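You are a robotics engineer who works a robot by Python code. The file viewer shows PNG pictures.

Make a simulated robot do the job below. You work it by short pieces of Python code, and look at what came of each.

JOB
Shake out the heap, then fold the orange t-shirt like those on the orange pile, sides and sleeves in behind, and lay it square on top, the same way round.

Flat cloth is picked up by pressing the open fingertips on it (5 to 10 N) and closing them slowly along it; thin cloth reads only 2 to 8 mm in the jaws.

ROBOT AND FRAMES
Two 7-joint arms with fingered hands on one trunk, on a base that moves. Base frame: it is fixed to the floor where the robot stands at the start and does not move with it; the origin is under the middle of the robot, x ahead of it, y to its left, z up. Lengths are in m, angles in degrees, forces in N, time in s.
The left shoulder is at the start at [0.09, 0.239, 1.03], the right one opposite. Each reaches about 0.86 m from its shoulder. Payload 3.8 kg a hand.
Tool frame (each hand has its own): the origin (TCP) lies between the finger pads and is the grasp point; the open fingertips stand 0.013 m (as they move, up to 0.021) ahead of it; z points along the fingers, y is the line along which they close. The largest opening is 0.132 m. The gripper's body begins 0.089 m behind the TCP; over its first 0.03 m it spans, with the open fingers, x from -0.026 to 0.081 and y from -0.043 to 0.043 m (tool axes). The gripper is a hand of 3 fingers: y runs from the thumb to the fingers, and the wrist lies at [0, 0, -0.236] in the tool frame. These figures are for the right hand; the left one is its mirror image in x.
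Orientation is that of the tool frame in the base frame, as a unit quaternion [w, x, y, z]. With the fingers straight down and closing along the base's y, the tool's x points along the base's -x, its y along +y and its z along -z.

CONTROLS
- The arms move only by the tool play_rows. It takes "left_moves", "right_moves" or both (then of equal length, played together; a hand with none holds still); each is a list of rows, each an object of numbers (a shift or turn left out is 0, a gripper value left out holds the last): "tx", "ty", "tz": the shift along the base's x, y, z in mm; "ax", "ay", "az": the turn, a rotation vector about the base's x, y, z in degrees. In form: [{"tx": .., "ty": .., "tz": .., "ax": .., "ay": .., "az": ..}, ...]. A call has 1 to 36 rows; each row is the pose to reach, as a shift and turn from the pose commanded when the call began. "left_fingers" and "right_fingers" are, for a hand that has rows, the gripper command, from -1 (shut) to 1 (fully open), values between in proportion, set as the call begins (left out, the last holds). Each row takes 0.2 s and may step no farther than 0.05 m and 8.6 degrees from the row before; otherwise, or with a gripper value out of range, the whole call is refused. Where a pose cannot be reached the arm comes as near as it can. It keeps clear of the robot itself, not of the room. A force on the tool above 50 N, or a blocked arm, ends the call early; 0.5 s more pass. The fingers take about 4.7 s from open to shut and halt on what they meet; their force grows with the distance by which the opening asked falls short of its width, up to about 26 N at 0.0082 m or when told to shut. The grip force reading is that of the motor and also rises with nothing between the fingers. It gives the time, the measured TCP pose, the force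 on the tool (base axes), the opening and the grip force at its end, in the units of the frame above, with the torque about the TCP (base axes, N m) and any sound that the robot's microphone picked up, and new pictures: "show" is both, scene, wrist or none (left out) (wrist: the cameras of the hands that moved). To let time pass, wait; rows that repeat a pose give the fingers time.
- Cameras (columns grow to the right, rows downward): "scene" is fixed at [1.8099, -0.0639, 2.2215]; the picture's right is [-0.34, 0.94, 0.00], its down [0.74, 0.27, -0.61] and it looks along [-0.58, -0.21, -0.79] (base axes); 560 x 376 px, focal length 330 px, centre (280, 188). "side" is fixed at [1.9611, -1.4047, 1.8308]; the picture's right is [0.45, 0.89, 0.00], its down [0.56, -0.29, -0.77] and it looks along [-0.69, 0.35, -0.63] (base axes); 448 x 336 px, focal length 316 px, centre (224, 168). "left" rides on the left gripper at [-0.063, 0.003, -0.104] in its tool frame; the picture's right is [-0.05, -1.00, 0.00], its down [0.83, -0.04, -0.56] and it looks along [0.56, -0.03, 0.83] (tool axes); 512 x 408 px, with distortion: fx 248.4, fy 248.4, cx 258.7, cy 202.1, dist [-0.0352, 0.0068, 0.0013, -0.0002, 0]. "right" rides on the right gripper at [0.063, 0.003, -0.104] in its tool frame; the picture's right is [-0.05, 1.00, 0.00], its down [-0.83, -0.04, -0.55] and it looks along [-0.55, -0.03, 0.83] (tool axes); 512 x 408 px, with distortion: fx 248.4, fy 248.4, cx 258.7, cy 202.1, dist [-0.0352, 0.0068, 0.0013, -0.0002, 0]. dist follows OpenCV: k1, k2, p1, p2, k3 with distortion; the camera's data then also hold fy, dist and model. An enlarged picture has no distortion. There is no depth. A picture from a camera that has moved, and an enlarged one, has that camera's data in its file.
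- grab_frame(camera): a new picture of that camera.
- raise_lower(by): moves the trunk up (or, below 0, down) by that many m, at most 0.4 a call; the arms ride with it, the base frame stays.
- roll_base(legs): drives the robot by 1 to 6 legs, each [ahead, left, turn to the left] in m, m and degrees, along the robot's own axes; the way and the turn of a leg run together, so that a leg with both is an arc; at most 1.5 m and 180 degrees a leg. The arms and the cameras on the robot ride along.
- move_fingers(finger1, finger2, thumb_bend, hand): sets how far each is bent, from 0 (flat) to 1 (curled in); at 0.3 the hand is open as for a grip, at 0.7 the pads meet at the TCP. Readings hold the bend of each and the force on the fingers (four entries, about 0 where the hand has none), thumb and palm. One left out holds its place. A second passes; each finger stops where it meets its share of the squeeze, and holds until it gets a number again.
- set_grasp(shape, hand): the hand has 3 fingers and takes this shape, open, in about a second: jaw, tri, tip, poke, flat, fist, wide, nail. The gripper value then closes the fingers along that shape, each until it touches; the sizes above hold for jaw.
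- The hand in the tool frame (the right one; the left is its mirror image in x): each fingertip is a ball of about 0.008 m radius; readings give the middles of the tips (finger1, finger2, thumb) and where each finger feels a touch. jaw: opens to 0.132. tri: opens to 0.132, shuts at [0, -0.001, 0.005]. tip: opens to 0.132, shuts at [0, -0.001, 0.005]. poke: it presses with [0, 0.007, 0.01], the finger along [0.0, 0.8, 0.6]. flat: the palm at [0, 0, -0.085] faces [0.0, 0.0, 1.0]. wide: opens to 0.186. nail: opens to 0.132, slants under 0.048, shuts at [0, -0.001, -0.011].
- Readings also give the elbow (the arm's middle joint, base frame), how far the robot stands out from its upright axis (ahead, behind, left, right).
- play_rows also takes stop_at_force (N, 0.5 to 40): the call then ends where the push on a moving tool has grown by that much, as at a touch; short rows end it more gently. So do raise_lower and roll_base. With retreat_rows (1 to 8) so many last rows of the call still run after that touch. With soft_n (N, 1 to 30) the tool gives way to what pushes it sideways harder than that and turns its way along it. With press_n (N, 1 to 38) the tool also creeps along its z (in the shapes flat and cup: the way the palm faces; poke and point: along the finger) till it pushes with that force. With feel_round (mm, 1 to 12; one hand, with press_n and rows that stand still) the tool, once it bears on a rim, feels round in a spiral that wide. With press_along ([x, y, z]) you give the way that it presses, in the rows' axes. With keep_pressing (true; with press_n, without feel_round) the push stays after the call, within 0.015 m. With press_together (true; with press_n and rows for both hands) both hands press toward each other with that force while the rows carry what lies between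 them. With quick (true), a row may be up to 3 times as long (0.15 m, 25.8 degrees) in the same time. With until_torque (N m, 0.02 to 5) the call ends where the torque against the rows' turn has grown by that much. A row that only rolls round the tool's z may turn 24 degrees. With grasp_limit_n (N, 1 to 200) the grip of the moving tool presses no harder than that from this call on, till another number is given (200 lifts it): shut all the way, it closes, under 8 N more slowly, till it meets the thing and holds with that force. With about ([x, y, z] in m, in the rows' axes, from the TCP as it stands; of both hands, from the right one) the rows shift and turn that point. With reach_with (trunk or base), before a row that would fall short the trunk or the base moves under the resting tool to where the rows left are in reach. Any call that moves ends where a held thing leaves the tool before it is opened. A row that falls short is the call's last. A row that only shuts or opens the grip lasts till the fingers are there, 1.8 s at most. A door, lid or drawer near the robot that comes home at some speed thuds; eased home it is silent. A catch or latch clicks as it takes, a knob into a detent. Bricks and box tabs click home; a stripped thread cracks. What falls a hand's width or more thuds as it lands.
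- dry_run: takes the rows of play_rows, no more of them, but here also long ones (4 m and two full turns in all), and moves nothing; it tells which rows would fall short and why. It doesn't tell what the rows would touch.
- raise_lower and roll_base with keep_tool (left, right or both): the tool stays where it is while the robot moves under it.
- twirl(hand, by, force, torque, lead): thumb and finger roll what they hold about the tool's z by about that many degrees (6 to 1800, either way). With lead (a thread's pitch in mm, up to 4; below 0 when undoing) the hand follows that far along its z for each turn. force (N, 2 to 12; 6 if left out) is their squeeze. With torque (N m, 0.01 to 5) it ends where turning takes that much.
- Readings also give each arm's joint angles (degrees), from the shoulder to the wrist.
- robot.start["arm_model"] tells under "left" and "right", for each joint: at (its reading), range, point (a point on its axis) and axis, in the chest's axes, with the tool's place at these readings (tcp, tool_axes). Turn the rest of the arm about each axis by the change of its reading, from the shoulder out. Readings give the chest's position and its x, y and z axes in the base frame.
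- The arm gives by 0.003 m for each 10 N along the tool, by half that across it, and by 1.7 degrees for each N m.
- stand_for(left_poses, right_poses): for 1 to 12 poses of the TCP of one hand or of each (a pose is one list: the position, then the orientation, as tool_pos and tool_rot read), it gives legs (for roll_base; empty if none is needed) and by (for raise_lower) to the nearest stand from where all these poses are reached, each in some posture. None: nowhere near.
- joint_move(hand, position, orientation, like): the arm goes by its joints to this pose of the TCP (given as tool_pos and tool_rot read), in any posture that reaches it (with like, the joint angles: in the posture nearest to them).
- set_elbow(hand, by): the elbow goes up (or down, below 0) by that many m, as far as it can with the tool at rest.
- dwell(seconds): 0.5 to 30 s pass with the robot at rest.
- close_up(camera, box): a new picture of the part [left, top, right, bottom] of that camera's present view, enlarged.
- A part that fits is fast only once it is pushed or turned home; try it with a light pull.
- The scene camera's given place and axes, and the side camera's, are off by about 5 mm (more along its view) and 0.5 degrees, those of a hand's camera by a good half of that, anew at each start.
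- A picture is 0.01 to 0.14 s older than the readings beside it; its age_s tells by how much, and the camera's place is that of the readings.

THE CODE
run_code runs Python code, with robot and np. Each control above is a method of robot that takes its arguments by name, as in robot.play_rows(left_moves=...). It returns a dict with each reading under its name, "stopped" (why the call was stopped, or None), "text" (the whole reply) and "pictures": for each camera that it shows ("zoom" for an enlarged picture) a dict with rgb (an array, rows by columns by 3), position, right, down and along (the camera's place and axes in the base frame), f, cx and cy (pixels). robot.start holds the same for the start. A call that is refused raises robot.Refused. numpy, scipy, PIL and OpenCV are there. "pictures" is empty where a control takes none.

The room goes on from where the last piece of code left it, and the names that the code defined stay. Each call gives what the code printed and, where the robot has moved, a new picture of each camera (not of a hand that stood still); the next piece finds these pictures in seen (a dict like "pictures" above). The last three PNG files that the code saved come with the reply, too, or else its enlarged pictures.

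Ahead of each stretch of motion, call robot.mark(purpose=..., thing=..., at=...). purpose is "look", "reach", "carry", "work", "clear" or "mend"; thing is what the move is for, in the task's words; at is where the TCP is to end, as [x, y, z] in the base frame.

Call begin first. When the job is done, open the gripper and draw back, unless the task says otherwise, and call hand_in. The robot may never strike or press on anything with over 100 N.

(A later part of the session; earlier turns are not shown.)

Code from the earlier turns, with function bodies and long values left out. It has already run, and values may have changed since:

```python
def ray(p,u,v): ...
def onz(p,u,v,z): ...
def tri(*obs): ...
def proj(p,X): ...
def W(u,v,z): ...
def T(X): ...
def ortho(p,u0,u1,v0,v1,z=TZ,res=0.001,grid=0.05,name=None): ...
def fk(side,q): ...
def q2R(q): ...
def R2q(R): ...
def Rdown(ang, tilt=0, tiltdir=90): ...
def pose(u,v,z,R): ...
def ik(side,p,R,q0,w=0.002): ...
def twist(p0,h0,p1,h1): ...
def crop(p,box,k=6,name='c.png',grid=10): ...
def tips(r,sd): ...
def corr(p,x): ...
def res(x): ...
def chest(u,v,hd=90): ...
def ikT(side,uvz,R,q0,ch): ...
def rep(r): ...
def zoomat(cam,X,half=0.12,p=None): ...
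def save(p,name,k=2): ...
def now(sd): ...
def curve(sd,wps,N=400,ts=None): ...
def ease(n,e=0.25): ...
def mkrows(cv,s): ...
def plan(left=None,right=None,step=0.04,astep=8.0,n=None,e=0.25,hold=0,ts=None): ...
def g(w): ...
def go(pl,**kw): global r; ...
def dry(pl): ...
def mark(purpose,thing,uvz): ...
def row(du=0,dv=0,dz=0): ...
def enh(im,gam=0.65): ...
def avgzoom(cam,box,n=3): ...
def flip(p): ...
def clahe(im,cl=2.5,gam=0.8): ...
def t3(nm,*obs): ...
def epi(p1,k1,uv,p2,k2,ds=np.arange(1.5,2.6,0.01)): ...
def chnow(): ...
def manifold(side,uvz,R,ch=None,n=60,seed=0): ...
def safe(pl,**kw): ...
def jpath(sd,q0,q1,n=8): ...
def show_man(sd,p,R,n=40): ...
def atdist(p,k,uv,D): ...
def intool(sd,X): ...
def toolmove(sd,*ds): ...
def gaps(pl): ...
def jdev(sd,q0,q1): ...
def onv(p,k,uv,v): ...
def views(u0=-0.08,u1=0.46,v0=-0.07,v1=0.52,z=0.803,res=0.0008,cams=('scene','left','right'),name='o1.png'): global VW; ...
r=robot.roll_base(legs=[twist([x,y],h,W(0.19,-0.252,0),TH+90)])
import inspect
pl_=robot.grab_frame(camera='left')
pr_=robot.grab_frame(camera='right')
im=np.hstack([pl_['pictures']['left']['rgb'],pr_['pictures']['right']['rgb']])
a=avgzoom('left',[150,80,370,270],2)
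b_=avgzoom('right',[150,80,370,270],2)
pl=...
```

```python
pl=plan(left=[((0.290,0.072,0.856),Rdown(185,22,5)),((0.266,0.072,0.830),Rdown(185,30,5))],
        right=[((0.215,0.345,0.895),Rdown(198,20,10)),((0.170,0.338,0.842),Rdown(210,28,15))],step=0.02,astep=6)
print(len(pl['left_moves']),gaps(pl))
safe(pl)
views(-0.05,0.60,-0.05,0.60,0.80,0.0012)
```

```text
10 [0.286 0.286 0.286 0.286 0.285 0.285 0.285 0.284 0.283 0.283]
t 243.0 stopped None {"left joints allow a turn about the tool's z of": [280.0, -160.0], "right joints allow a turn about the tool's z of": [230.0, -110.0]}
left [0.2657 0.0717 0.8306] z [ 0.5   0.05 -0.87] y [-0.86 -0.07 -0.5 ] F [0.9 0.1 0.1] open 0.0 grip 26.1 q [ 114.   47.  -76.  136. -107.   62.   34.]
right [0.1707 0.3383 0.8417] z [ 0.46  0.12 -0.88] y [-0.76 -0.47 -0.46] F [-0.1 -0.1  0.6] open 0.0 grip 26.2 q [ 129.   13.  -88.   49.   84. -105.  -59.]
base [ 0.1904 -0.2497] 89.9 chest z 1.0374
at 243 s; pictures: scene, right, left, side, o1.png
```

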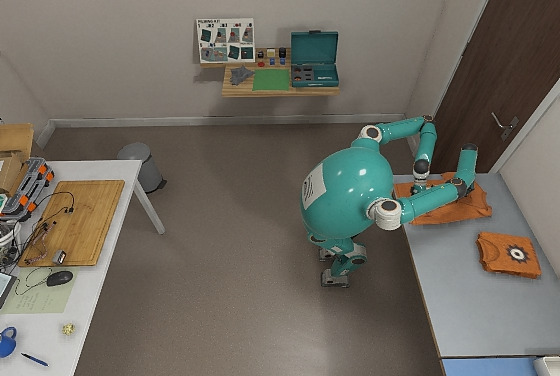

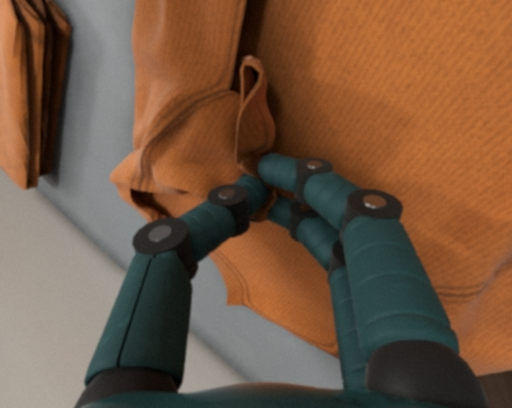

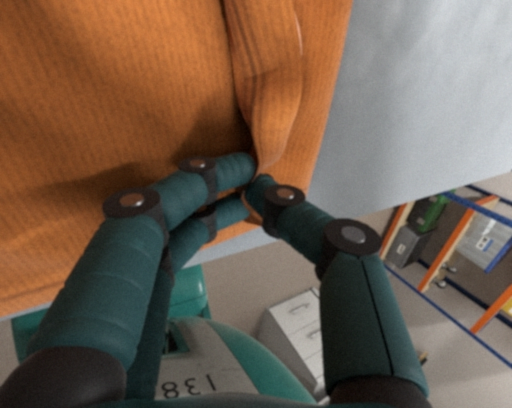

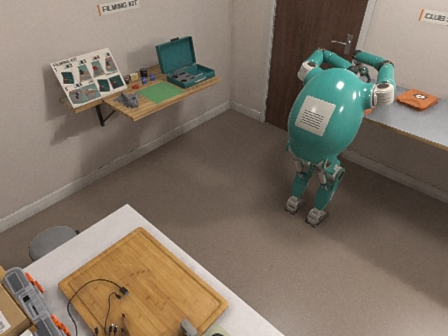

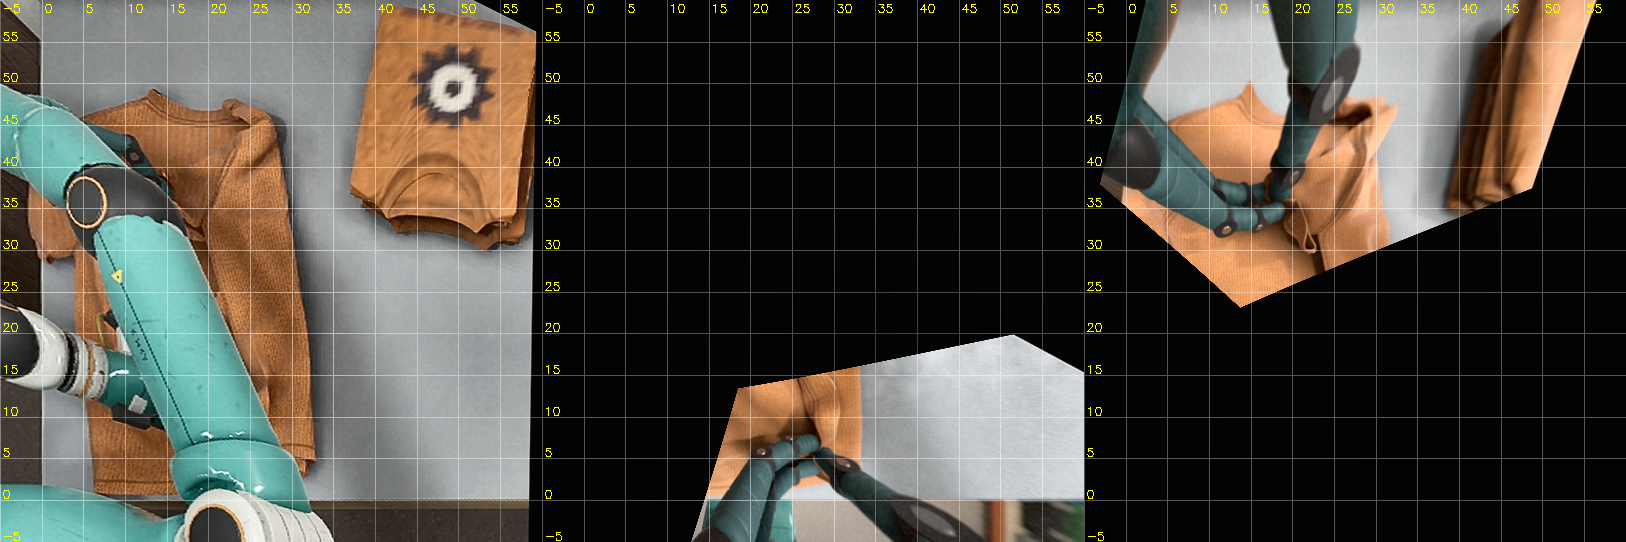

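```python
p=avgzoom('scene',[385,155,515,250],4)
save(ortho(p,-0.05,0.42,-0.03,0.55,0.803,0.0006,True),'o1.png',k=1)
a=avgzoom('right',[60,0,380,260],2)
b2=avgzoom('left',[120,0,400,260],2)
save(a['rgb'],'z1.png',k=2); save(b2['rgb'],'z2.png',k=2)
```

```text
at 243 s; pictures: o1.png, z1.png, z2.png
```

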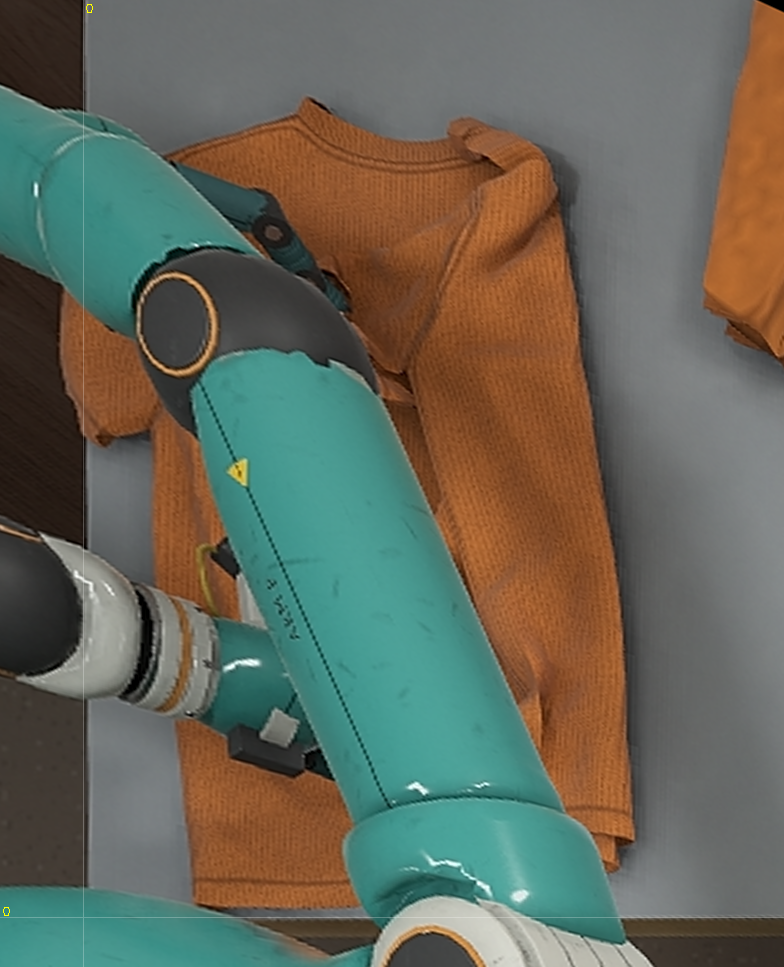

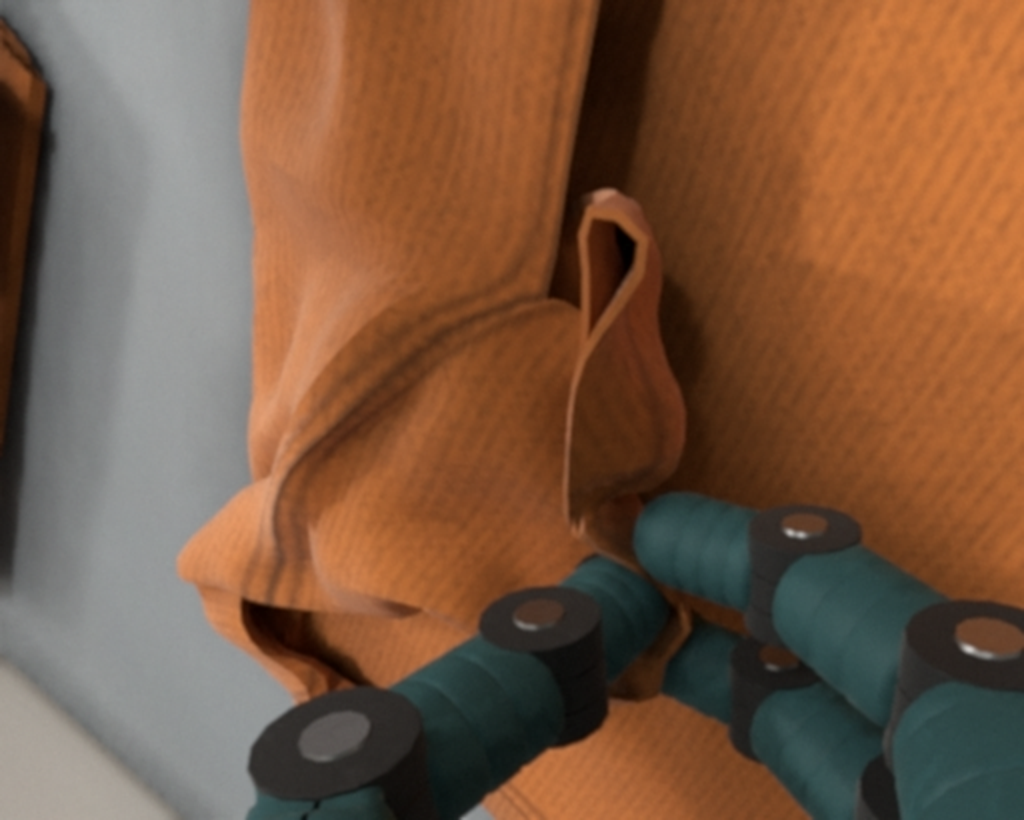

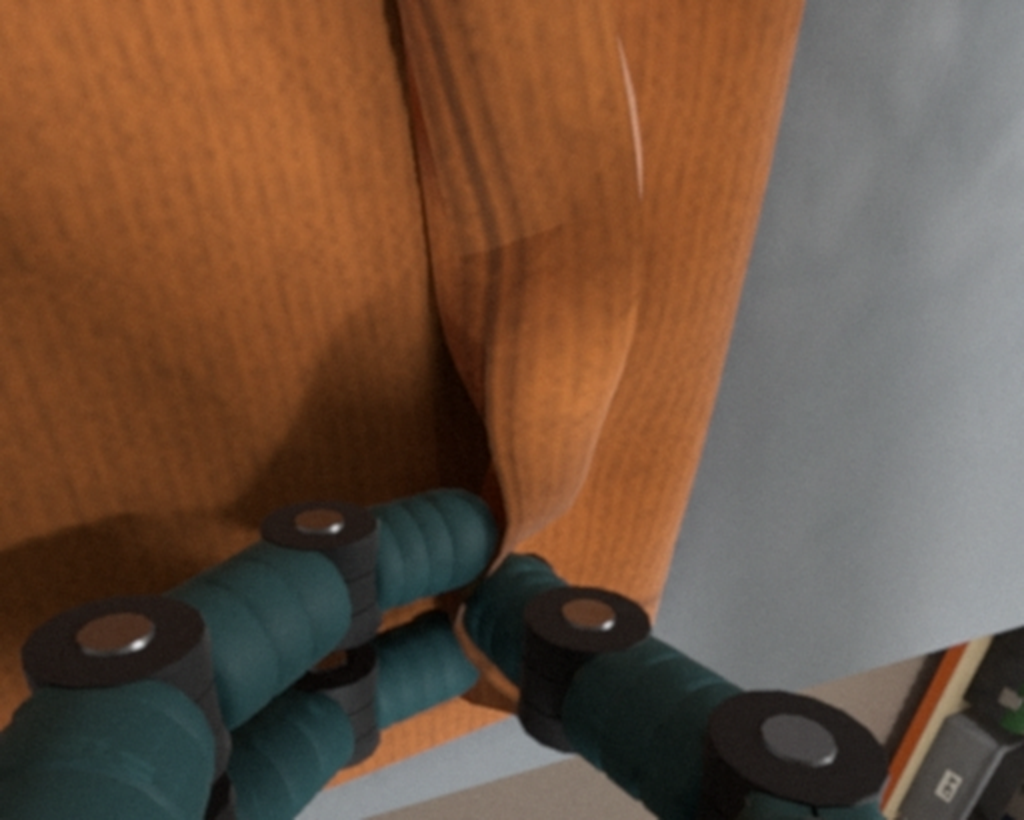

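```python
pl=plan(left=[((0.260,0.072,0.828),Rdown(185,34,5))],right=[((0.160,0.335,0.831),Rdown(212,32,18))],n=3)
safe(pl)
mark('clear','right side of the orange t-shirt',(0.12,0.33,0.88))
go(dict(left_moves=[{}]*2,right_moves=[{}]*2),left_fingers=g(0.022),right_fingers=g(0.024))
pl=plan(left=[((0.240,0.072,0.831),Rdown(185,34,5)),((0.205,0.080,0.885),Rdown(182,22,5))],
        right=[((0.140,0.328,0.836),Rdown(212,32,18)),((0.125,0.315,0.895),Rdown(205,20,18))],step=0.02)
print(gaps(pl))
safe(pl)
views(-0.05,0.60,-0.05,0.60,0.80,0.0012)
```

```text
t 244.1 stopped None {"left joints allow a turn about the tool's z of": [270.0, -160.0], "right joints allow a turn about the tool's z of": [230.0, -110.0]}
left [0.2605 0.0726 0.828 ] z [ 0.56  0.05 -0.83] y [-0.82 -0.07 -0.56] F [ 1.1 -0.2 -0.2] open 0.0 grip 26.0 q [ 110.   50.  -76.  138. -111.   58.   33.]
right [0.1602 0.3353 0.8317] z [ 0.5   0.16 -0.85] y [-0.71 -0.49 -0.51] F [-0.   0.2  0.6] open 0.0 grip 26.5 q [ 128.    9.  -90.   47.   82. -105.  -60.]
base [ 0.1904 -0.2497] 89.9 chest z 1.0374
t 245.6 stopped None {"left joints allow a turn about the tool's z of": [270.0, -160.0], "right joints allow a turn about the tool's z of": [230.0, -110.0]}
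left [0.2605 0.0723 0.8279] z [ 0.56  0.05 -0.83] y [-0.82 -0.07 -0.56] F [ 1.  -0.3 -0.1] open 0.0241 grip 0.1 q [ 110.   50.  -76.  138. -111.   58.   33.]
right [0.1593 0.3353 0.832 ] z [ 0.5   0.16 -0.85] y [-0.71 -0.49 -0.51] F [-0.1  0.   0.8] open 0.0252 grip 0.1 q [ 128.    9.  -90.   46.   82. -105.  -60.]
base [ 0.1904 -0.2497] 89.9 chest z 1.0374
[0.279 0.272 0.265 0.257 0.251 0.248]
t 247.3 stopped None {"left joints allow a turn about the tool's z of": [190.0, -150.0], "right joints allow a turn about the tool's z of": [220.0, -120.0]}
left [0.2043 0.0798 0.8847] z [ 0.37  0.03 -0.93] y [-0.93 -0.03 -0.37] F [ 0.7  0.1 -0.3] open 0.0238 grip 0.0 q [122.  57. -71. 137. -86.  68.  22.]
right [0.125  0.3143 0.8945] z [ 0.32  0.11 -0.94] y [-0.85 -0.4  -0.34] F [-0.   0.2  0.3] open 0.0252 grip 0.0 q [ 133.   13.  -82.   51.   90. -105.  -51.]
base [ 0.1904 -0.2497] 89.9 chest z 1.0386
at 247 s; pictures: scene, right, left, side, o1.png
```

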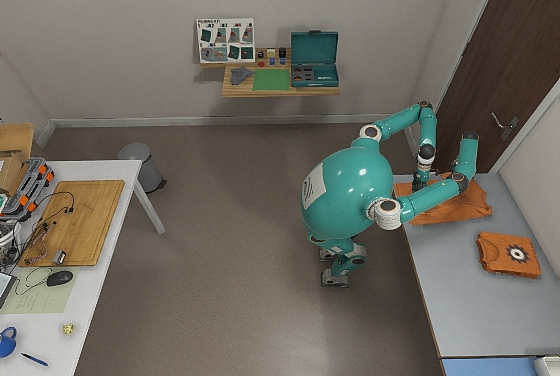

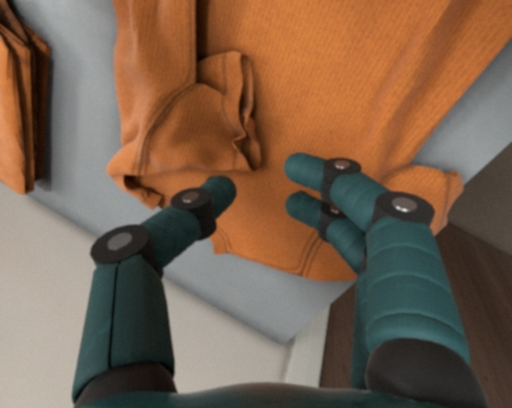

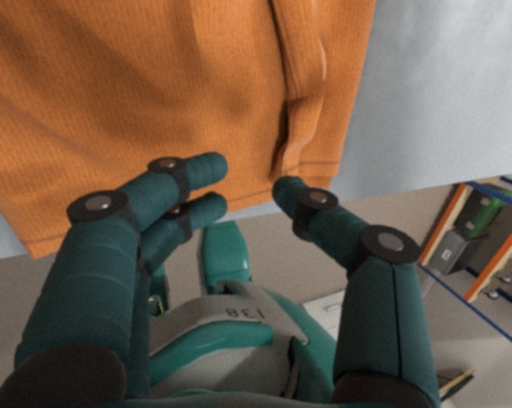

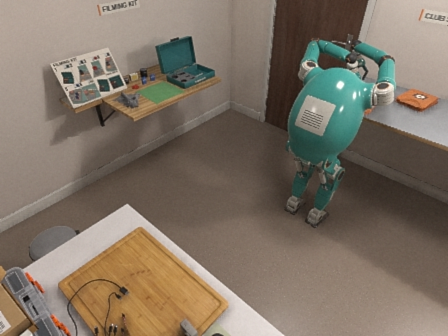

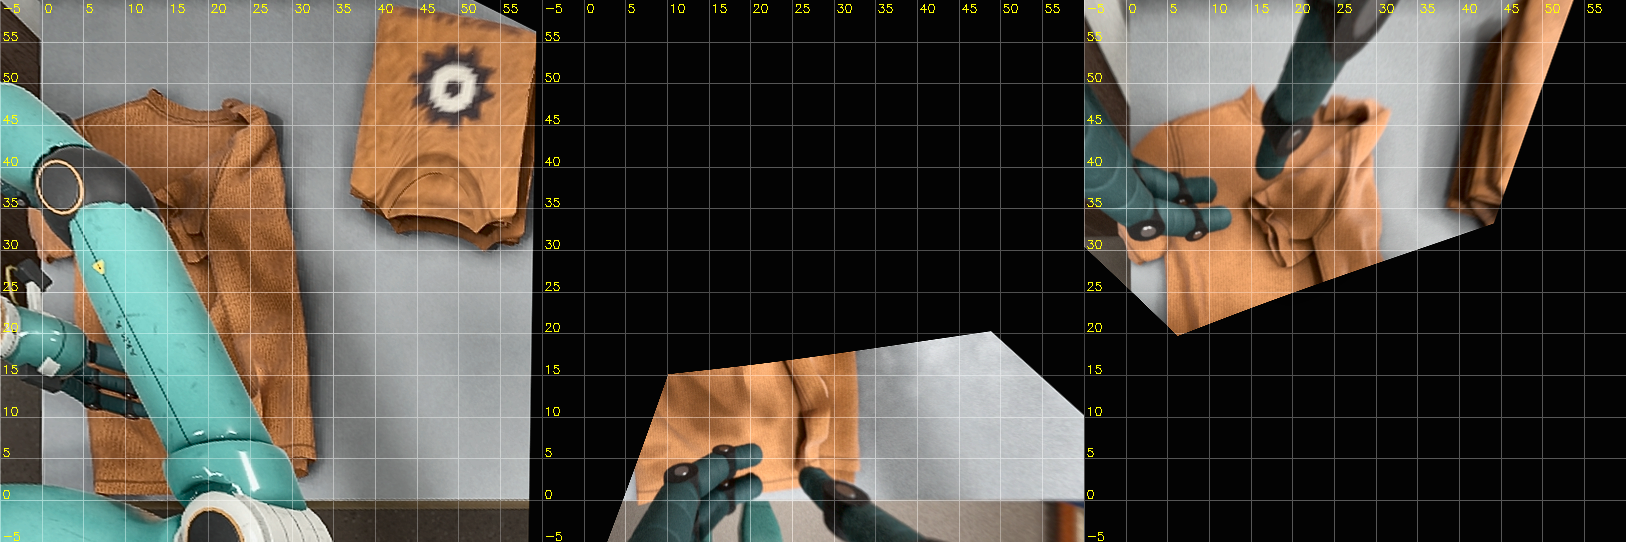

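```python
a=avgzoom('right',[300,90,512,300],2)
b2=avgzoom('left',[200,0,420,230],2)
p=avgzoom('scene',[430,160,495,205],4)
save(a['rgb'],'z1.png',k=2); save(b2['rgb'],'z2.png',k=2)
save(ortho(p,-0.08,0.2,0.22,0.55,0.803,0.0005,True),'o1.png',k=1)
pr1=a
```

```text
at 247 s; pictures: z1.png, z2.png, o1.png
```

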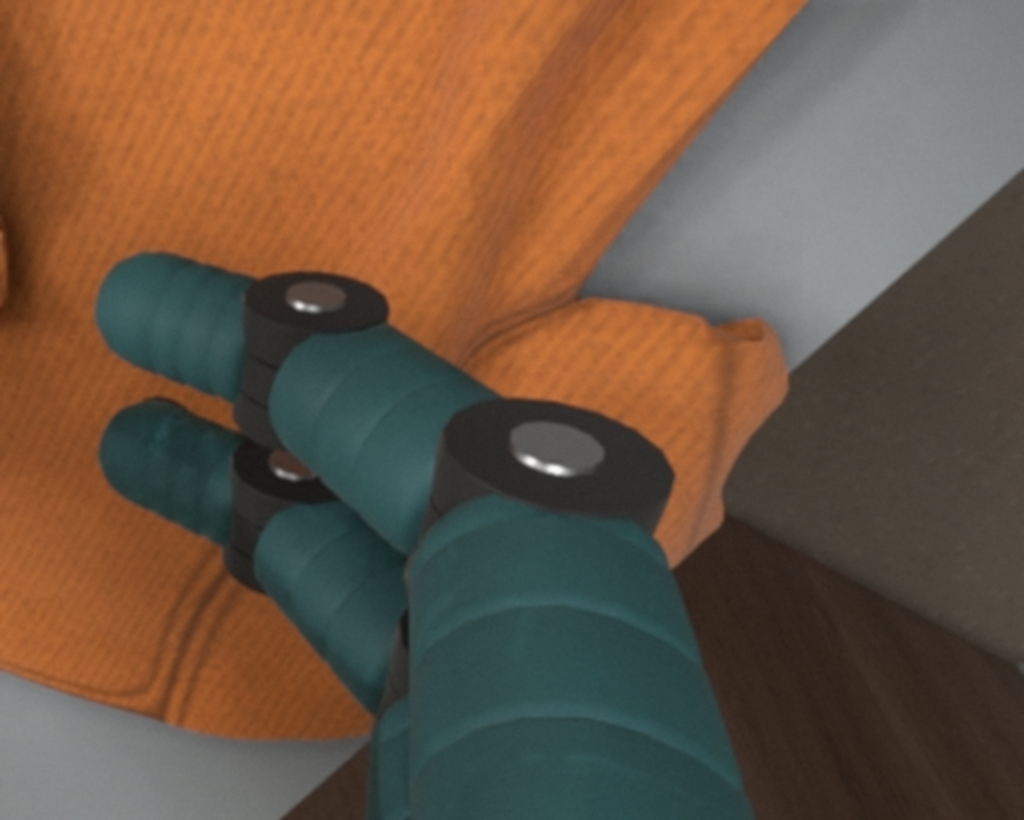

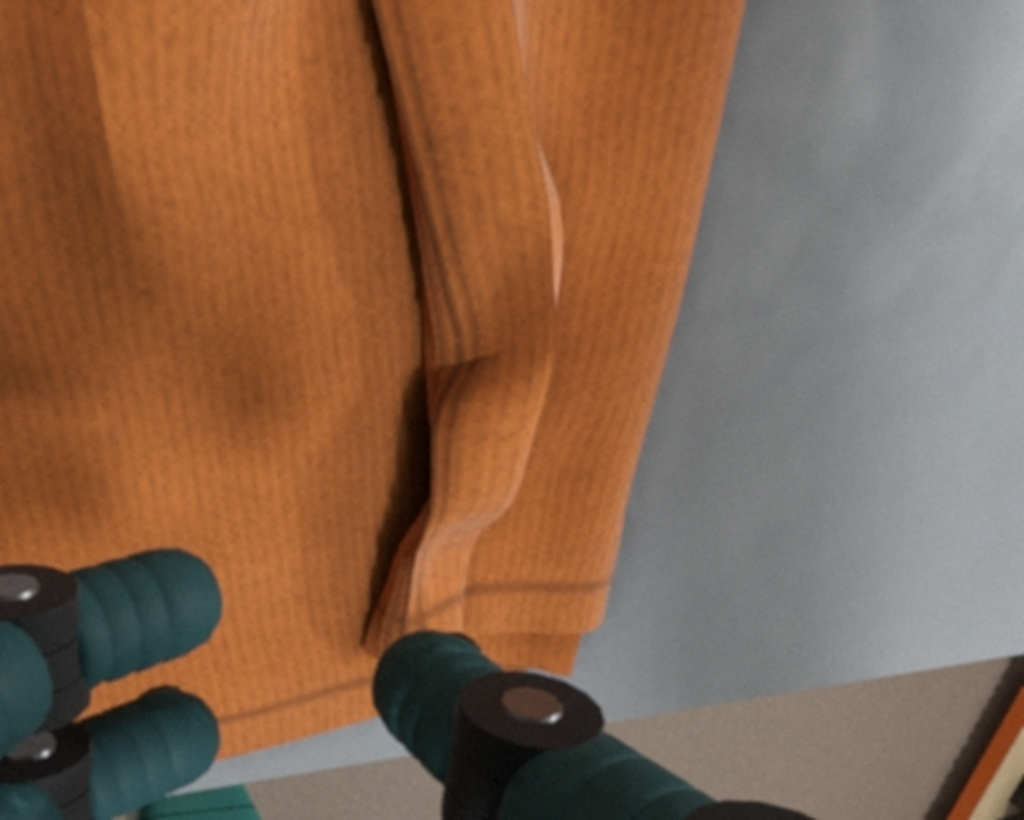

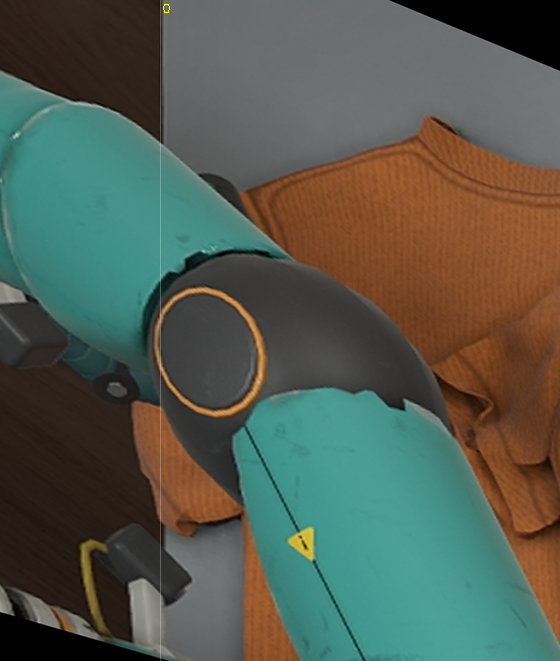

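```python
for px in [(725,350),(705,500),(722,520),(760,320),(788,378),(580,298),(165,720),(370,737),(665,570)]:
    print(px,np.round(T(onz(pr1,px[0]/2,px[1]/2,0.803)),3) if True else '')
pl=plan(left=[((0.10,0.085,0.905),Rdown(185,10,5)),((-0.02,0.17,0.915),Rdown(195,8,5)),((-0.025,0.30,0.905),Rdown(205,10,30)),((-0.01,0.345,0.885),Rdown(210,10,30))],
        right=[((0.215,0.30,0.92),Rdown(198,8,18)),((0.255,0.20,0.925),Rdown(192)),((0.17,0.075,0.905),Rdown(187)),((0.078,0.04,0.865),Rdown(187))],step=0.04)
print(len(pl['left_moves']),gaps(pl))
print(dry(pl))
```

```text
(725, 350) [0.018 0.289 0.803]
(705, 500) [-0.002  0.316  0.803]
(722, 520) [-0.007  0.318  0.803]
(760, 320) [0.018 0.282 0.803]
(788, 378) [0.006 0.288 0.803]
(580, 298) [0.045 0.293 0.803]
(165, 720) [0.051 0.451 0.803]
(370, 737) [0.006 0.417 0.803]
(665, 570) [-0.008  0.333  0.803]
17 [0.242 0.235 0.231 0.235 0.242 0.241 0.246 0.256 0.259 0.25  0.248 0.257
 0.275 0.294 0.306 0.314 0.318]
rows 17 every row is in reach
left fingertips at the last pose, as now bent (base frame): [[0.335, 0.411, 0.877], [0.352, 0.395, 0.877], [0.368, 0.433, 0.885]]
right fingertips at the last pose, as now bent (base frame): [[0.533, 0.144, 0.86], [0.521, 0.164, 0.86], [0.564, 0.174, 0.861]]
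None
at 247 s; pictures: scene, side
```

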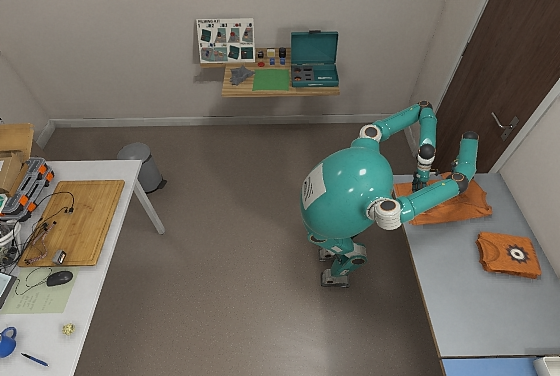

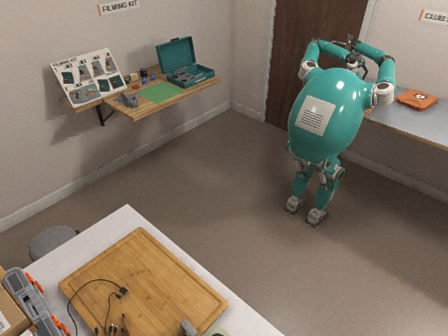

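```python
mark('reach','left side of the orange t-shirt (sleeve and hem corner)',(0.012,0.33,0.815))
safe(pl,left_fingers=g(0.03),right_fingers=g(0.028))
views(-0.10,0.42,-0.05,0.55,0.80,0.0012)
```

```text
t 251.2 stopped None {"left joints allow a turn about the tool's z of": [160.0, -190.0], "right joints allow a turn about the tool's z of": [170.0, -190.0]}
left [-0.0097  0.3453  0.8856] z [ 0.15  0.08 -0.99] y [-0.85 -0.49 -0.17] F [0.6 0.1 0.1] open 0.0306 grip 0.1 q [118.  70. -76.  88. -78.  83. -14.]
right [0.0783 0.0402 0.8652] z [ 0. -0. -1.] y [-0.99 -0.12 -0.  ] F [-0.4 -0.1  0.2] open 0.0277 grip 0.1 q [133.  22. -76. 111. 102. -86.  20.]
base [ 0.1904 -0.2497] 89.9 chest z 1.0381
at 251 s; pictures: scene, right, left, side, o1.png
```

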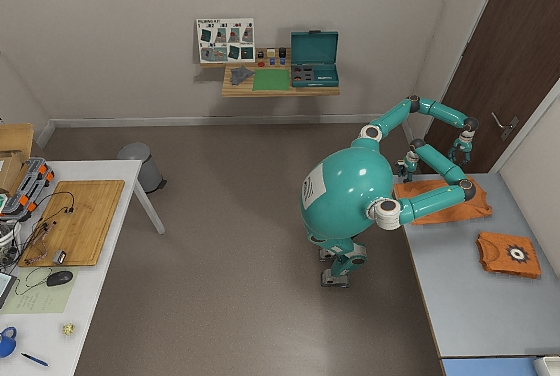

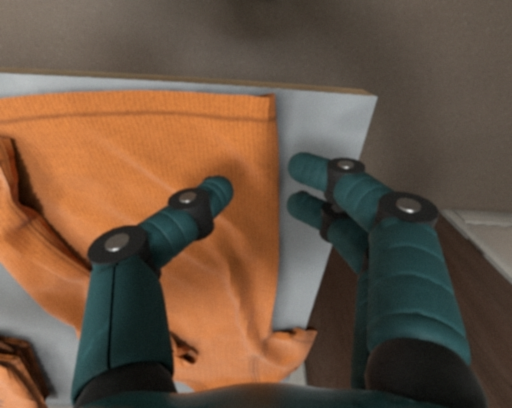

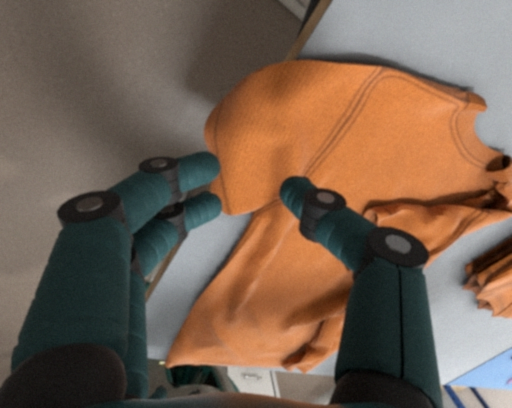

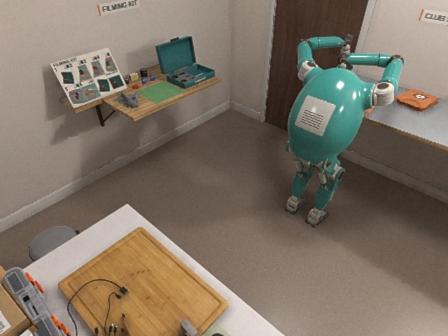

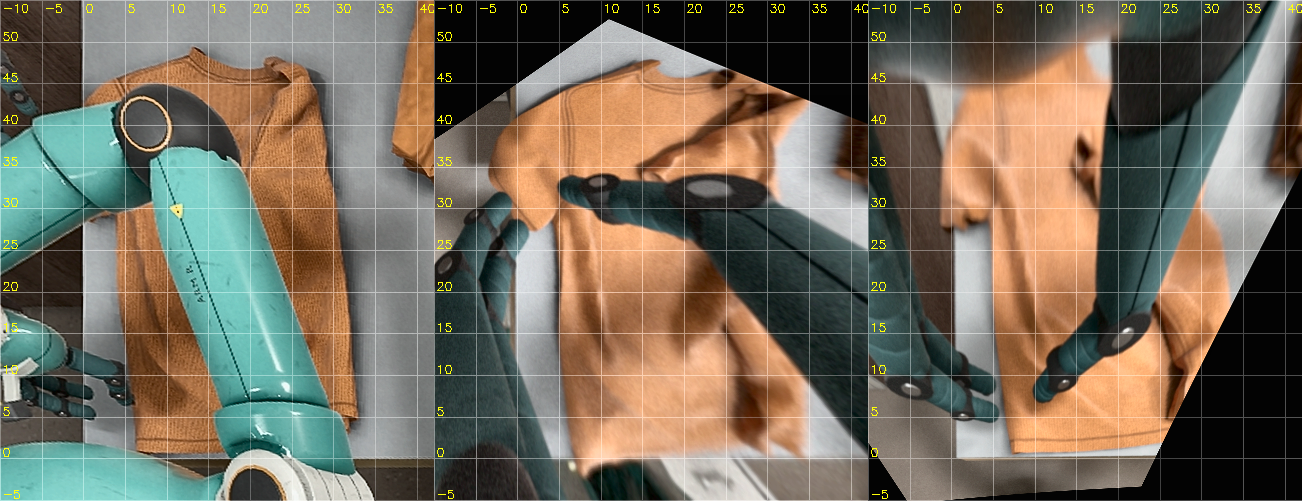

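```python
pl1=avgzoom('left',[150,30,400,240],3)
pr2=avgzoom('right',[240,280,360,390],3)
pr3=avgzoom('right',[200,60,380,200],3)
save(pl1['rgb'],'z1.png',k=2); save(pr2['rgb'],'z2.png',k=2); save(pr3['rgb'],'z3.png',k=2)
```

```text
at 251 s; pictures: z1.png, z2.png, z3.png
```

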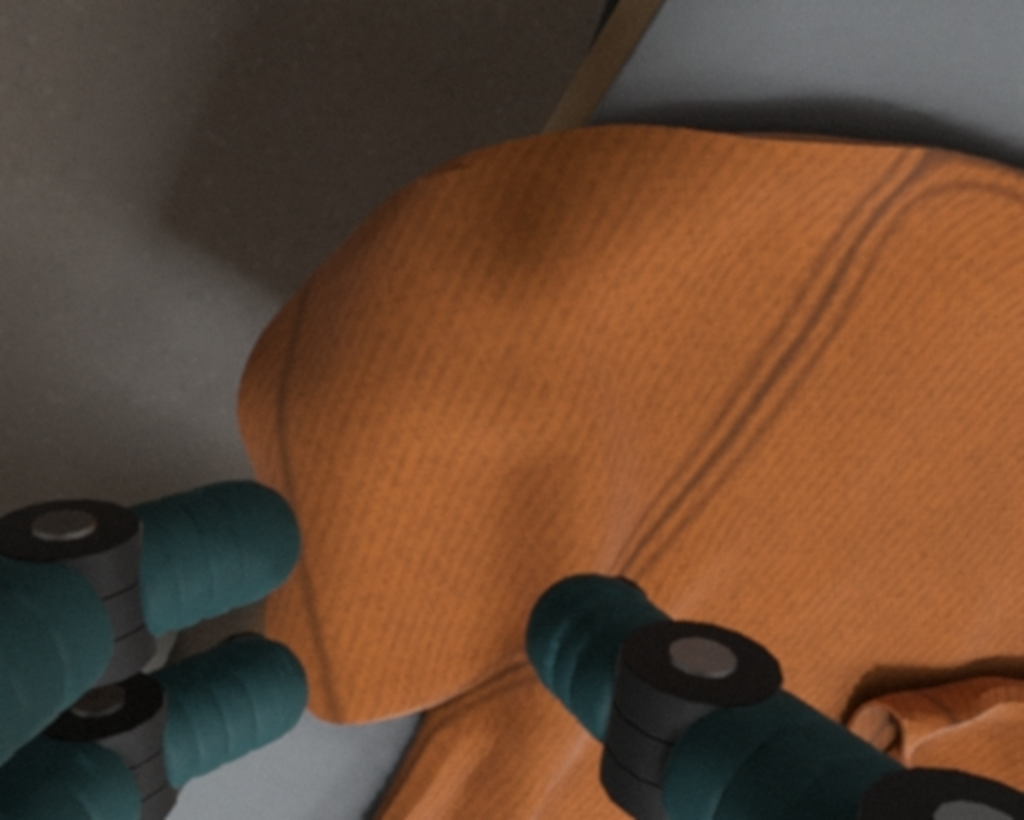

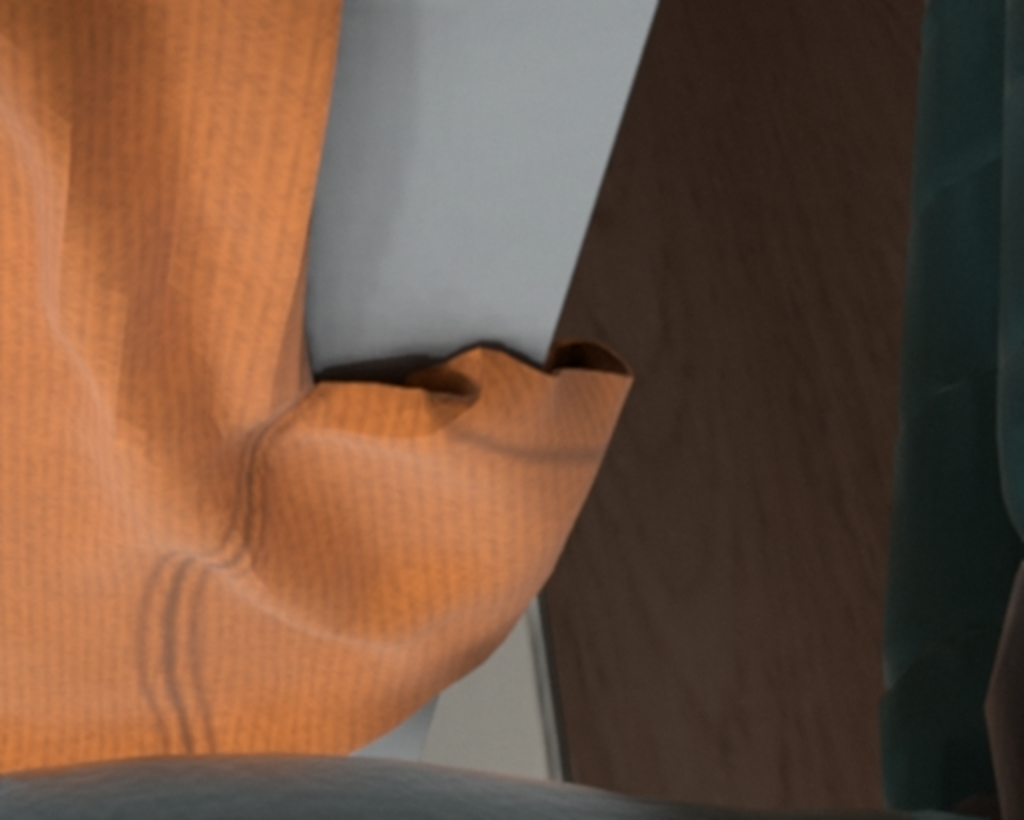

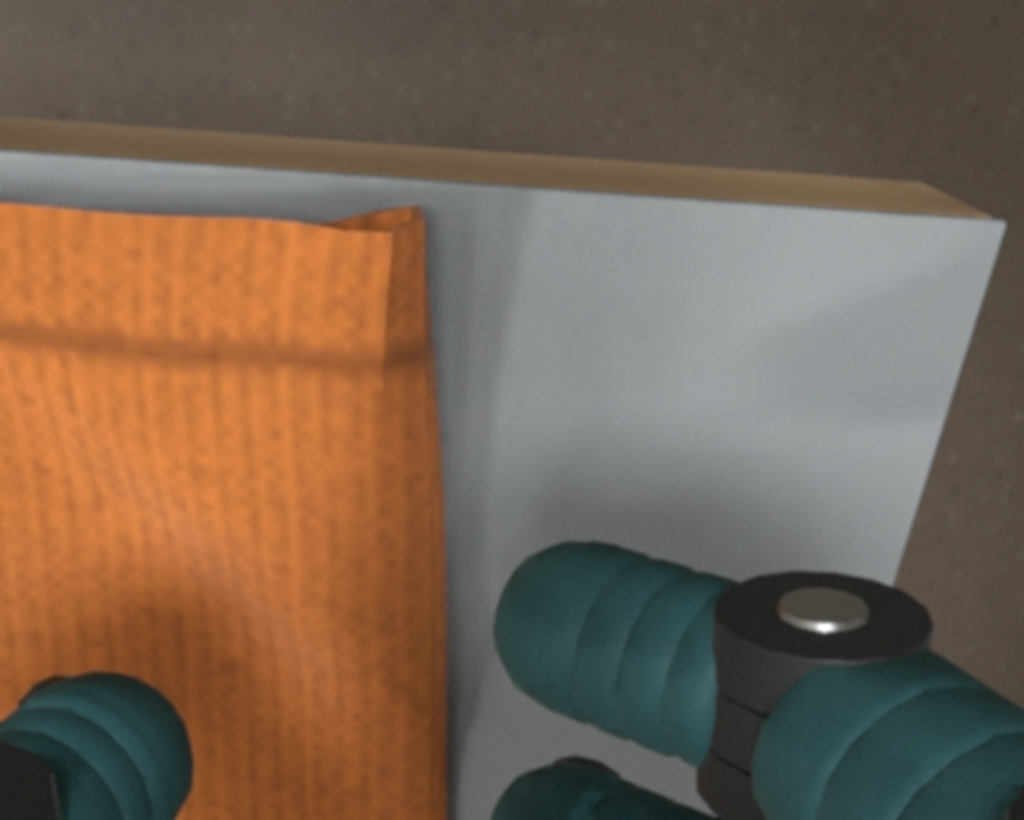

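```python
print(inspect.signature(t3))
t3('armpit',(pl1,2,(420,713)),(pr2,2,(316,380)))
t3('apex',(pl1,2,(238,405)),(pr2,2,(632,378)))
t3('apex2',(pl1,2,(255,475)),(pr2,2,(632,378)))
t3('stitch out',(pl1,2,(281,420)),(pr2,2,(598,455)))
t3('stitch uarm',(pl1,2,(335,718)),(pr2,2,(450,432)))
for px in [(238,405),(255,475),(265,620),(300,290),(420,180),(470,160),(580,125),(335,720)]:
    print(px,[np.round(T(onz(pl1,px[0]/2,px[1]/2,z)),3) for z in (0.805,0.79,0.775)])
for px in [(420,208),(437,400),(447,700),(1003,222),(895,580),(0,205)]:
    print('hem',px,np.round(T(onz(pr3,px[0]/2,px[1]/2,0.80)),3))
# table edge seen by the left cam
for px in [(660,5),(592,118)]:
    print('edge',px,np.round(T(onz(pl1,px[0]/2,px[1]/2,0.797)),3))
for px in [(658,3),(548,360)]:
    print('edge R',px,np.round(T(onz(pr2,px[0]/2,px[1]/2,0.797)),3))
```

```text
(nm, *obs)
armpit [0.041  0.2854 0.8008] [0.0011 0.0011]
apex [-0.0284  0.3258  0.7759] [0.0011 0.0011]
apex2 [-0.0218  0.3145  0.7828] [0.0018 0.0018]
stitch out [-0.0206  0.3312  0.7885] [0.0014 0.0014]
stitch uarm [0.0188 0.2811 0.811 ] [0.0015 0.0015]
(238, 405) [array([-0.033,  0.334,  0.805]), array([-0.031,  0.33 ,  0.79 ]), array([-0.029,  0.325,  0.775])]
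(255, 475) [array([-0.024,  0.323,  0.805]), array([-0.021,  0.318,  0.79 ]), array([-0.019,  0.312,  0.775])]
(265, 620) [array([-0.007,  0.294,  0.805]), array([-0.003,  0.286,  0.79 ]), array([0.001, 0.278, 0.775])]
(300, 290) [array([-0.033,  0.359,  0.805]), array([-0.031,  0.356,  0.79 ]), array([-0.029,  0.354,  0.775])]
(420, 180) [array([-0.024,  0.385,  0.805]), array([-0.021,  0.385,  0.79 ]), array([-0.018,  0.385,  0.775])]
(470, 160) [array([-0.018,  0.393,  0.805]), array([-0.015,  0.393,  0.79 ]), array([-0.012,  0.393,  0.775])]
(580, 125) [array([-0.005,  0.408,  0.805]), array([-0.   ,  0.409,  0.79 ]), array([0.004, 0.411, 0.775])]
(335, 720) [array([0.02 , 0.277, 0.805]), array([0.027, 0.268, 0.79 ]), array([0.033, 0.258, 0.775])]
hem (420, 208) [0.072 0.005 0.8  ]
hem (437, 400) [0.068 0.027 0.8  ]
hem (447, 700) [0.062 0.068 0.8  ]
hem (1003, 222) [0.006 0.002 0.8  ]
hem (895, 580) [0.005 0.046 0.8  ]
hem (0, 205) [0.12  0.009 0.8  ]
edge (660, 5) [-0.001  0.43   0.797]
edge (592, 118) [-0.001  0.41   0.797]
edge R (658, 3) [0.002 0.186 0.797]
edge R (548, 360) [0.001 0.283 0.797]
at 251 s; pictures: none, as the robot has not moved
```

```python
mark('reach','left side of the orange t-shirt (cuff and hem corner)',(-0.012,0.322,0.81))
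pl=plan(left=[((-0.035,0.328,0.855),Rdown(203,30,23)),((-0.045,0.314,0.815),Rdown(198,50,18)),((-0.034,0.314,0.798),Rdown(198,55,18))],
        right=[((0.072,0.036,0.845),Rdown(187)),((0.071,0.035,0.832),Rdown(187)),((0.071,0.035,0.828),Rdown(187))],step=0.03,astep=7)
safe(pl,left_fingers=g(0.046),right_fingers=g(0.026))
print(tips(r,'left')); print(tips(r,'right'))
pl1=avgzoom('left',[130,60,390,280],2)
pr2=avgzoom('right',[200,130,420,400],2)
save(pl1['rgb'],'z1.png',k=2); save(pr2['rgb'],'z2.png',k=2)
```

```text
t 253.4 stopped None {"left joints allow a turn about the tool's z of": [110.0, -290.0], "right joints allow a turn about the tool's z of": [150.0, -190.0]}
left [-0.0344  0.3144  0.7975] z [ 0.78  0.25 -0.57] y [-0.54 -0.18 -0.82] F [ 0.7 -0.3 -0.6] open 0.0464 grip 0.0 q [ 74.  86. -58.  96. -37.  42. -75.]
right [0.0713 0.0357 0.8281] z [-0. -0. -1.] y [-0.99 -0.12  0.  ] F [-0.1  0.   0. ] open 0.0263 grip 0.2 q [130.  19. -79. 111.  97. -83.  22.]
base [ 0.1904 -0.2497] 89.9 chest z 1.0379
[[0.324  0.3814 0.7697]
 [0.3397 0.3624 0.7691]
 [0.3592 0.3938 0.821 ]]
[[0.5262 0.1357 0.8227]
 [0.5153 0.1575 0.8235]
 [0.5594 0.1662 0.8234]]
at 253 s; pictures: scene, right, left, side, z1.png, z2.png
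```

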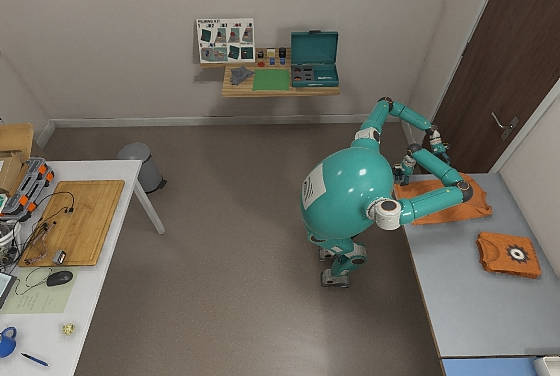

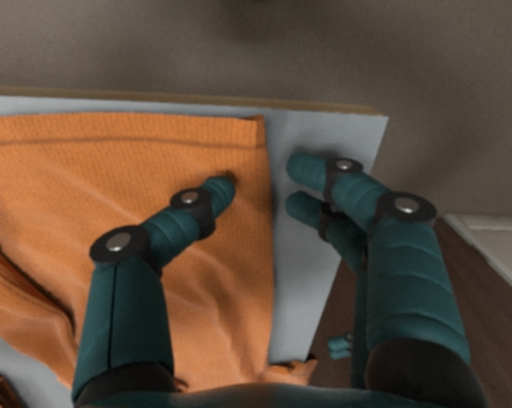

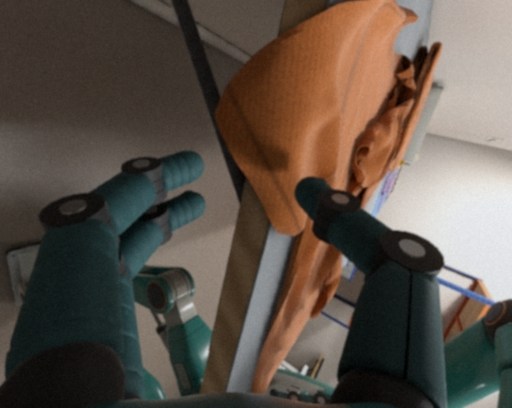

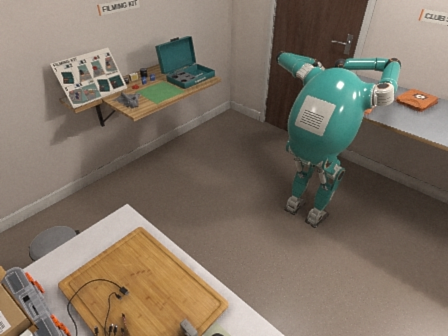

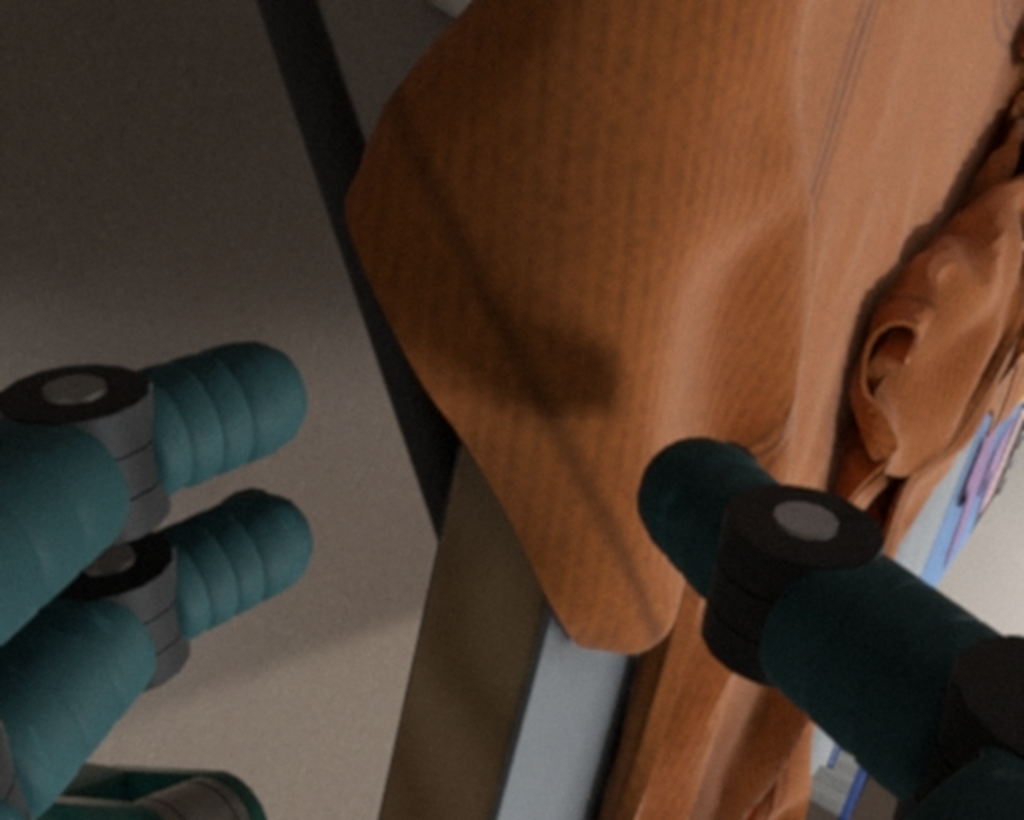

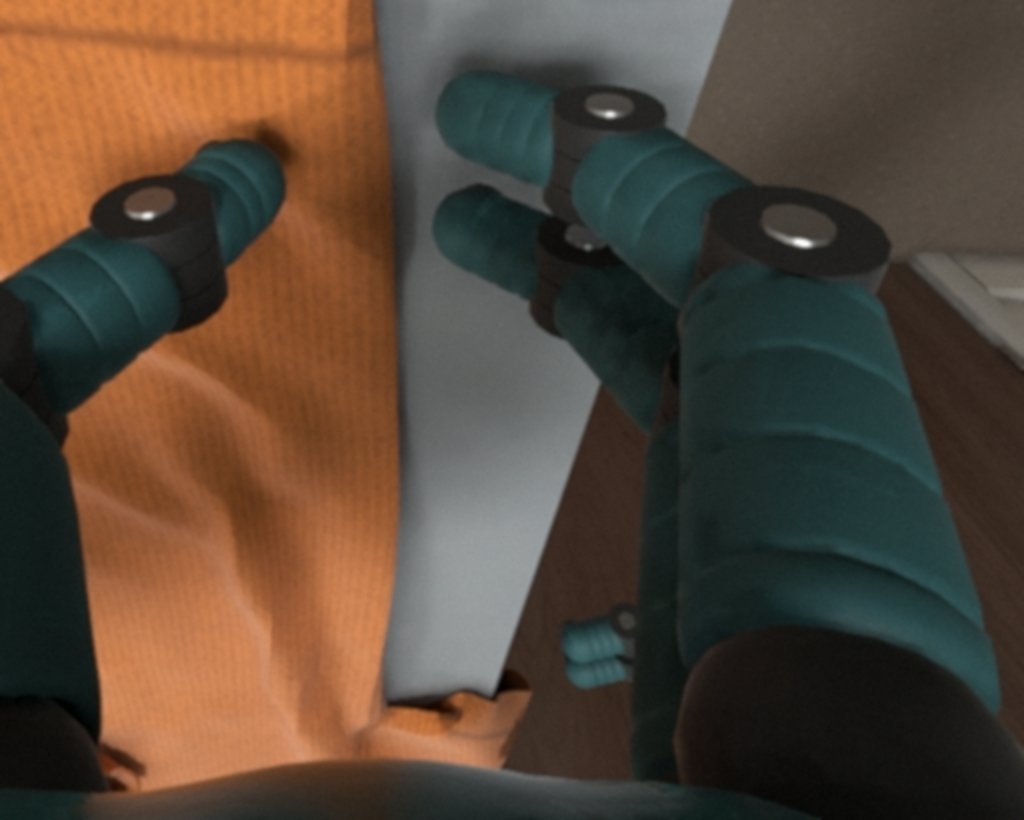

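```python
print(np.round([T(x) for x in tips(r,'left')],4))
pl=plan(left=[((-0.018,0.319,0.796),None),((-0.007,0.322,0.797),None)],right=[((0.071,0.035,0.821),None),((0.071,0.035,0.817),None)],n=4)
safe(pl)
print(np.round([T(x) for x in tips(r,'left')],4))
pl1=avgzoom('left',[130,60,390,280],2)
pr2=avgzoom('right',[270,310,370,395],2)
save(pl1['rgb'],'z1.png',k=2); save(pr2['rgb'],'z2.png',k=1)
```

```text
[[-0.0515  0.3223  0.7697]
 [-0.0435  0.299   0.7691]
 [-0.0142  0.3216  0.821 ]]
t 254.6 stopped None {"left joints allow a turn about the tool's z of": [120.0, -300.0], "right joints allow a turn about the tool's z of": [150.0, -190.0]}
left [-0.0067  0.3217  0.7964] z [ 0.78  0.25 -0.57] y [-0.54 -0.18 -0.82] F [ 0.9 -0.2 -0.3] open 0.0464 grip 0.0 q [ 79.  84. -62.  97. -40.  39. -71.]
right [0.0708 0.0342 0.8164] z [-0. -0. -1.] y [-0.99 -0.12  0.  ] F [-0.2 -0.  -0.3] open 0.0263 grip 0.2 q [129.  19. -80. 111.  96. -82.  23.]
base [ 0.1904 -0.2497] 89.9 chest z 1.0371
[[-0.0238  0.3296  0.7686]
 [-0.0159  0.3063  0.7681]
 [ 0.0136  0.3289  0.8198]]
at 255 s; pictures: scene, right, left, side, z1.png, z2.png
```

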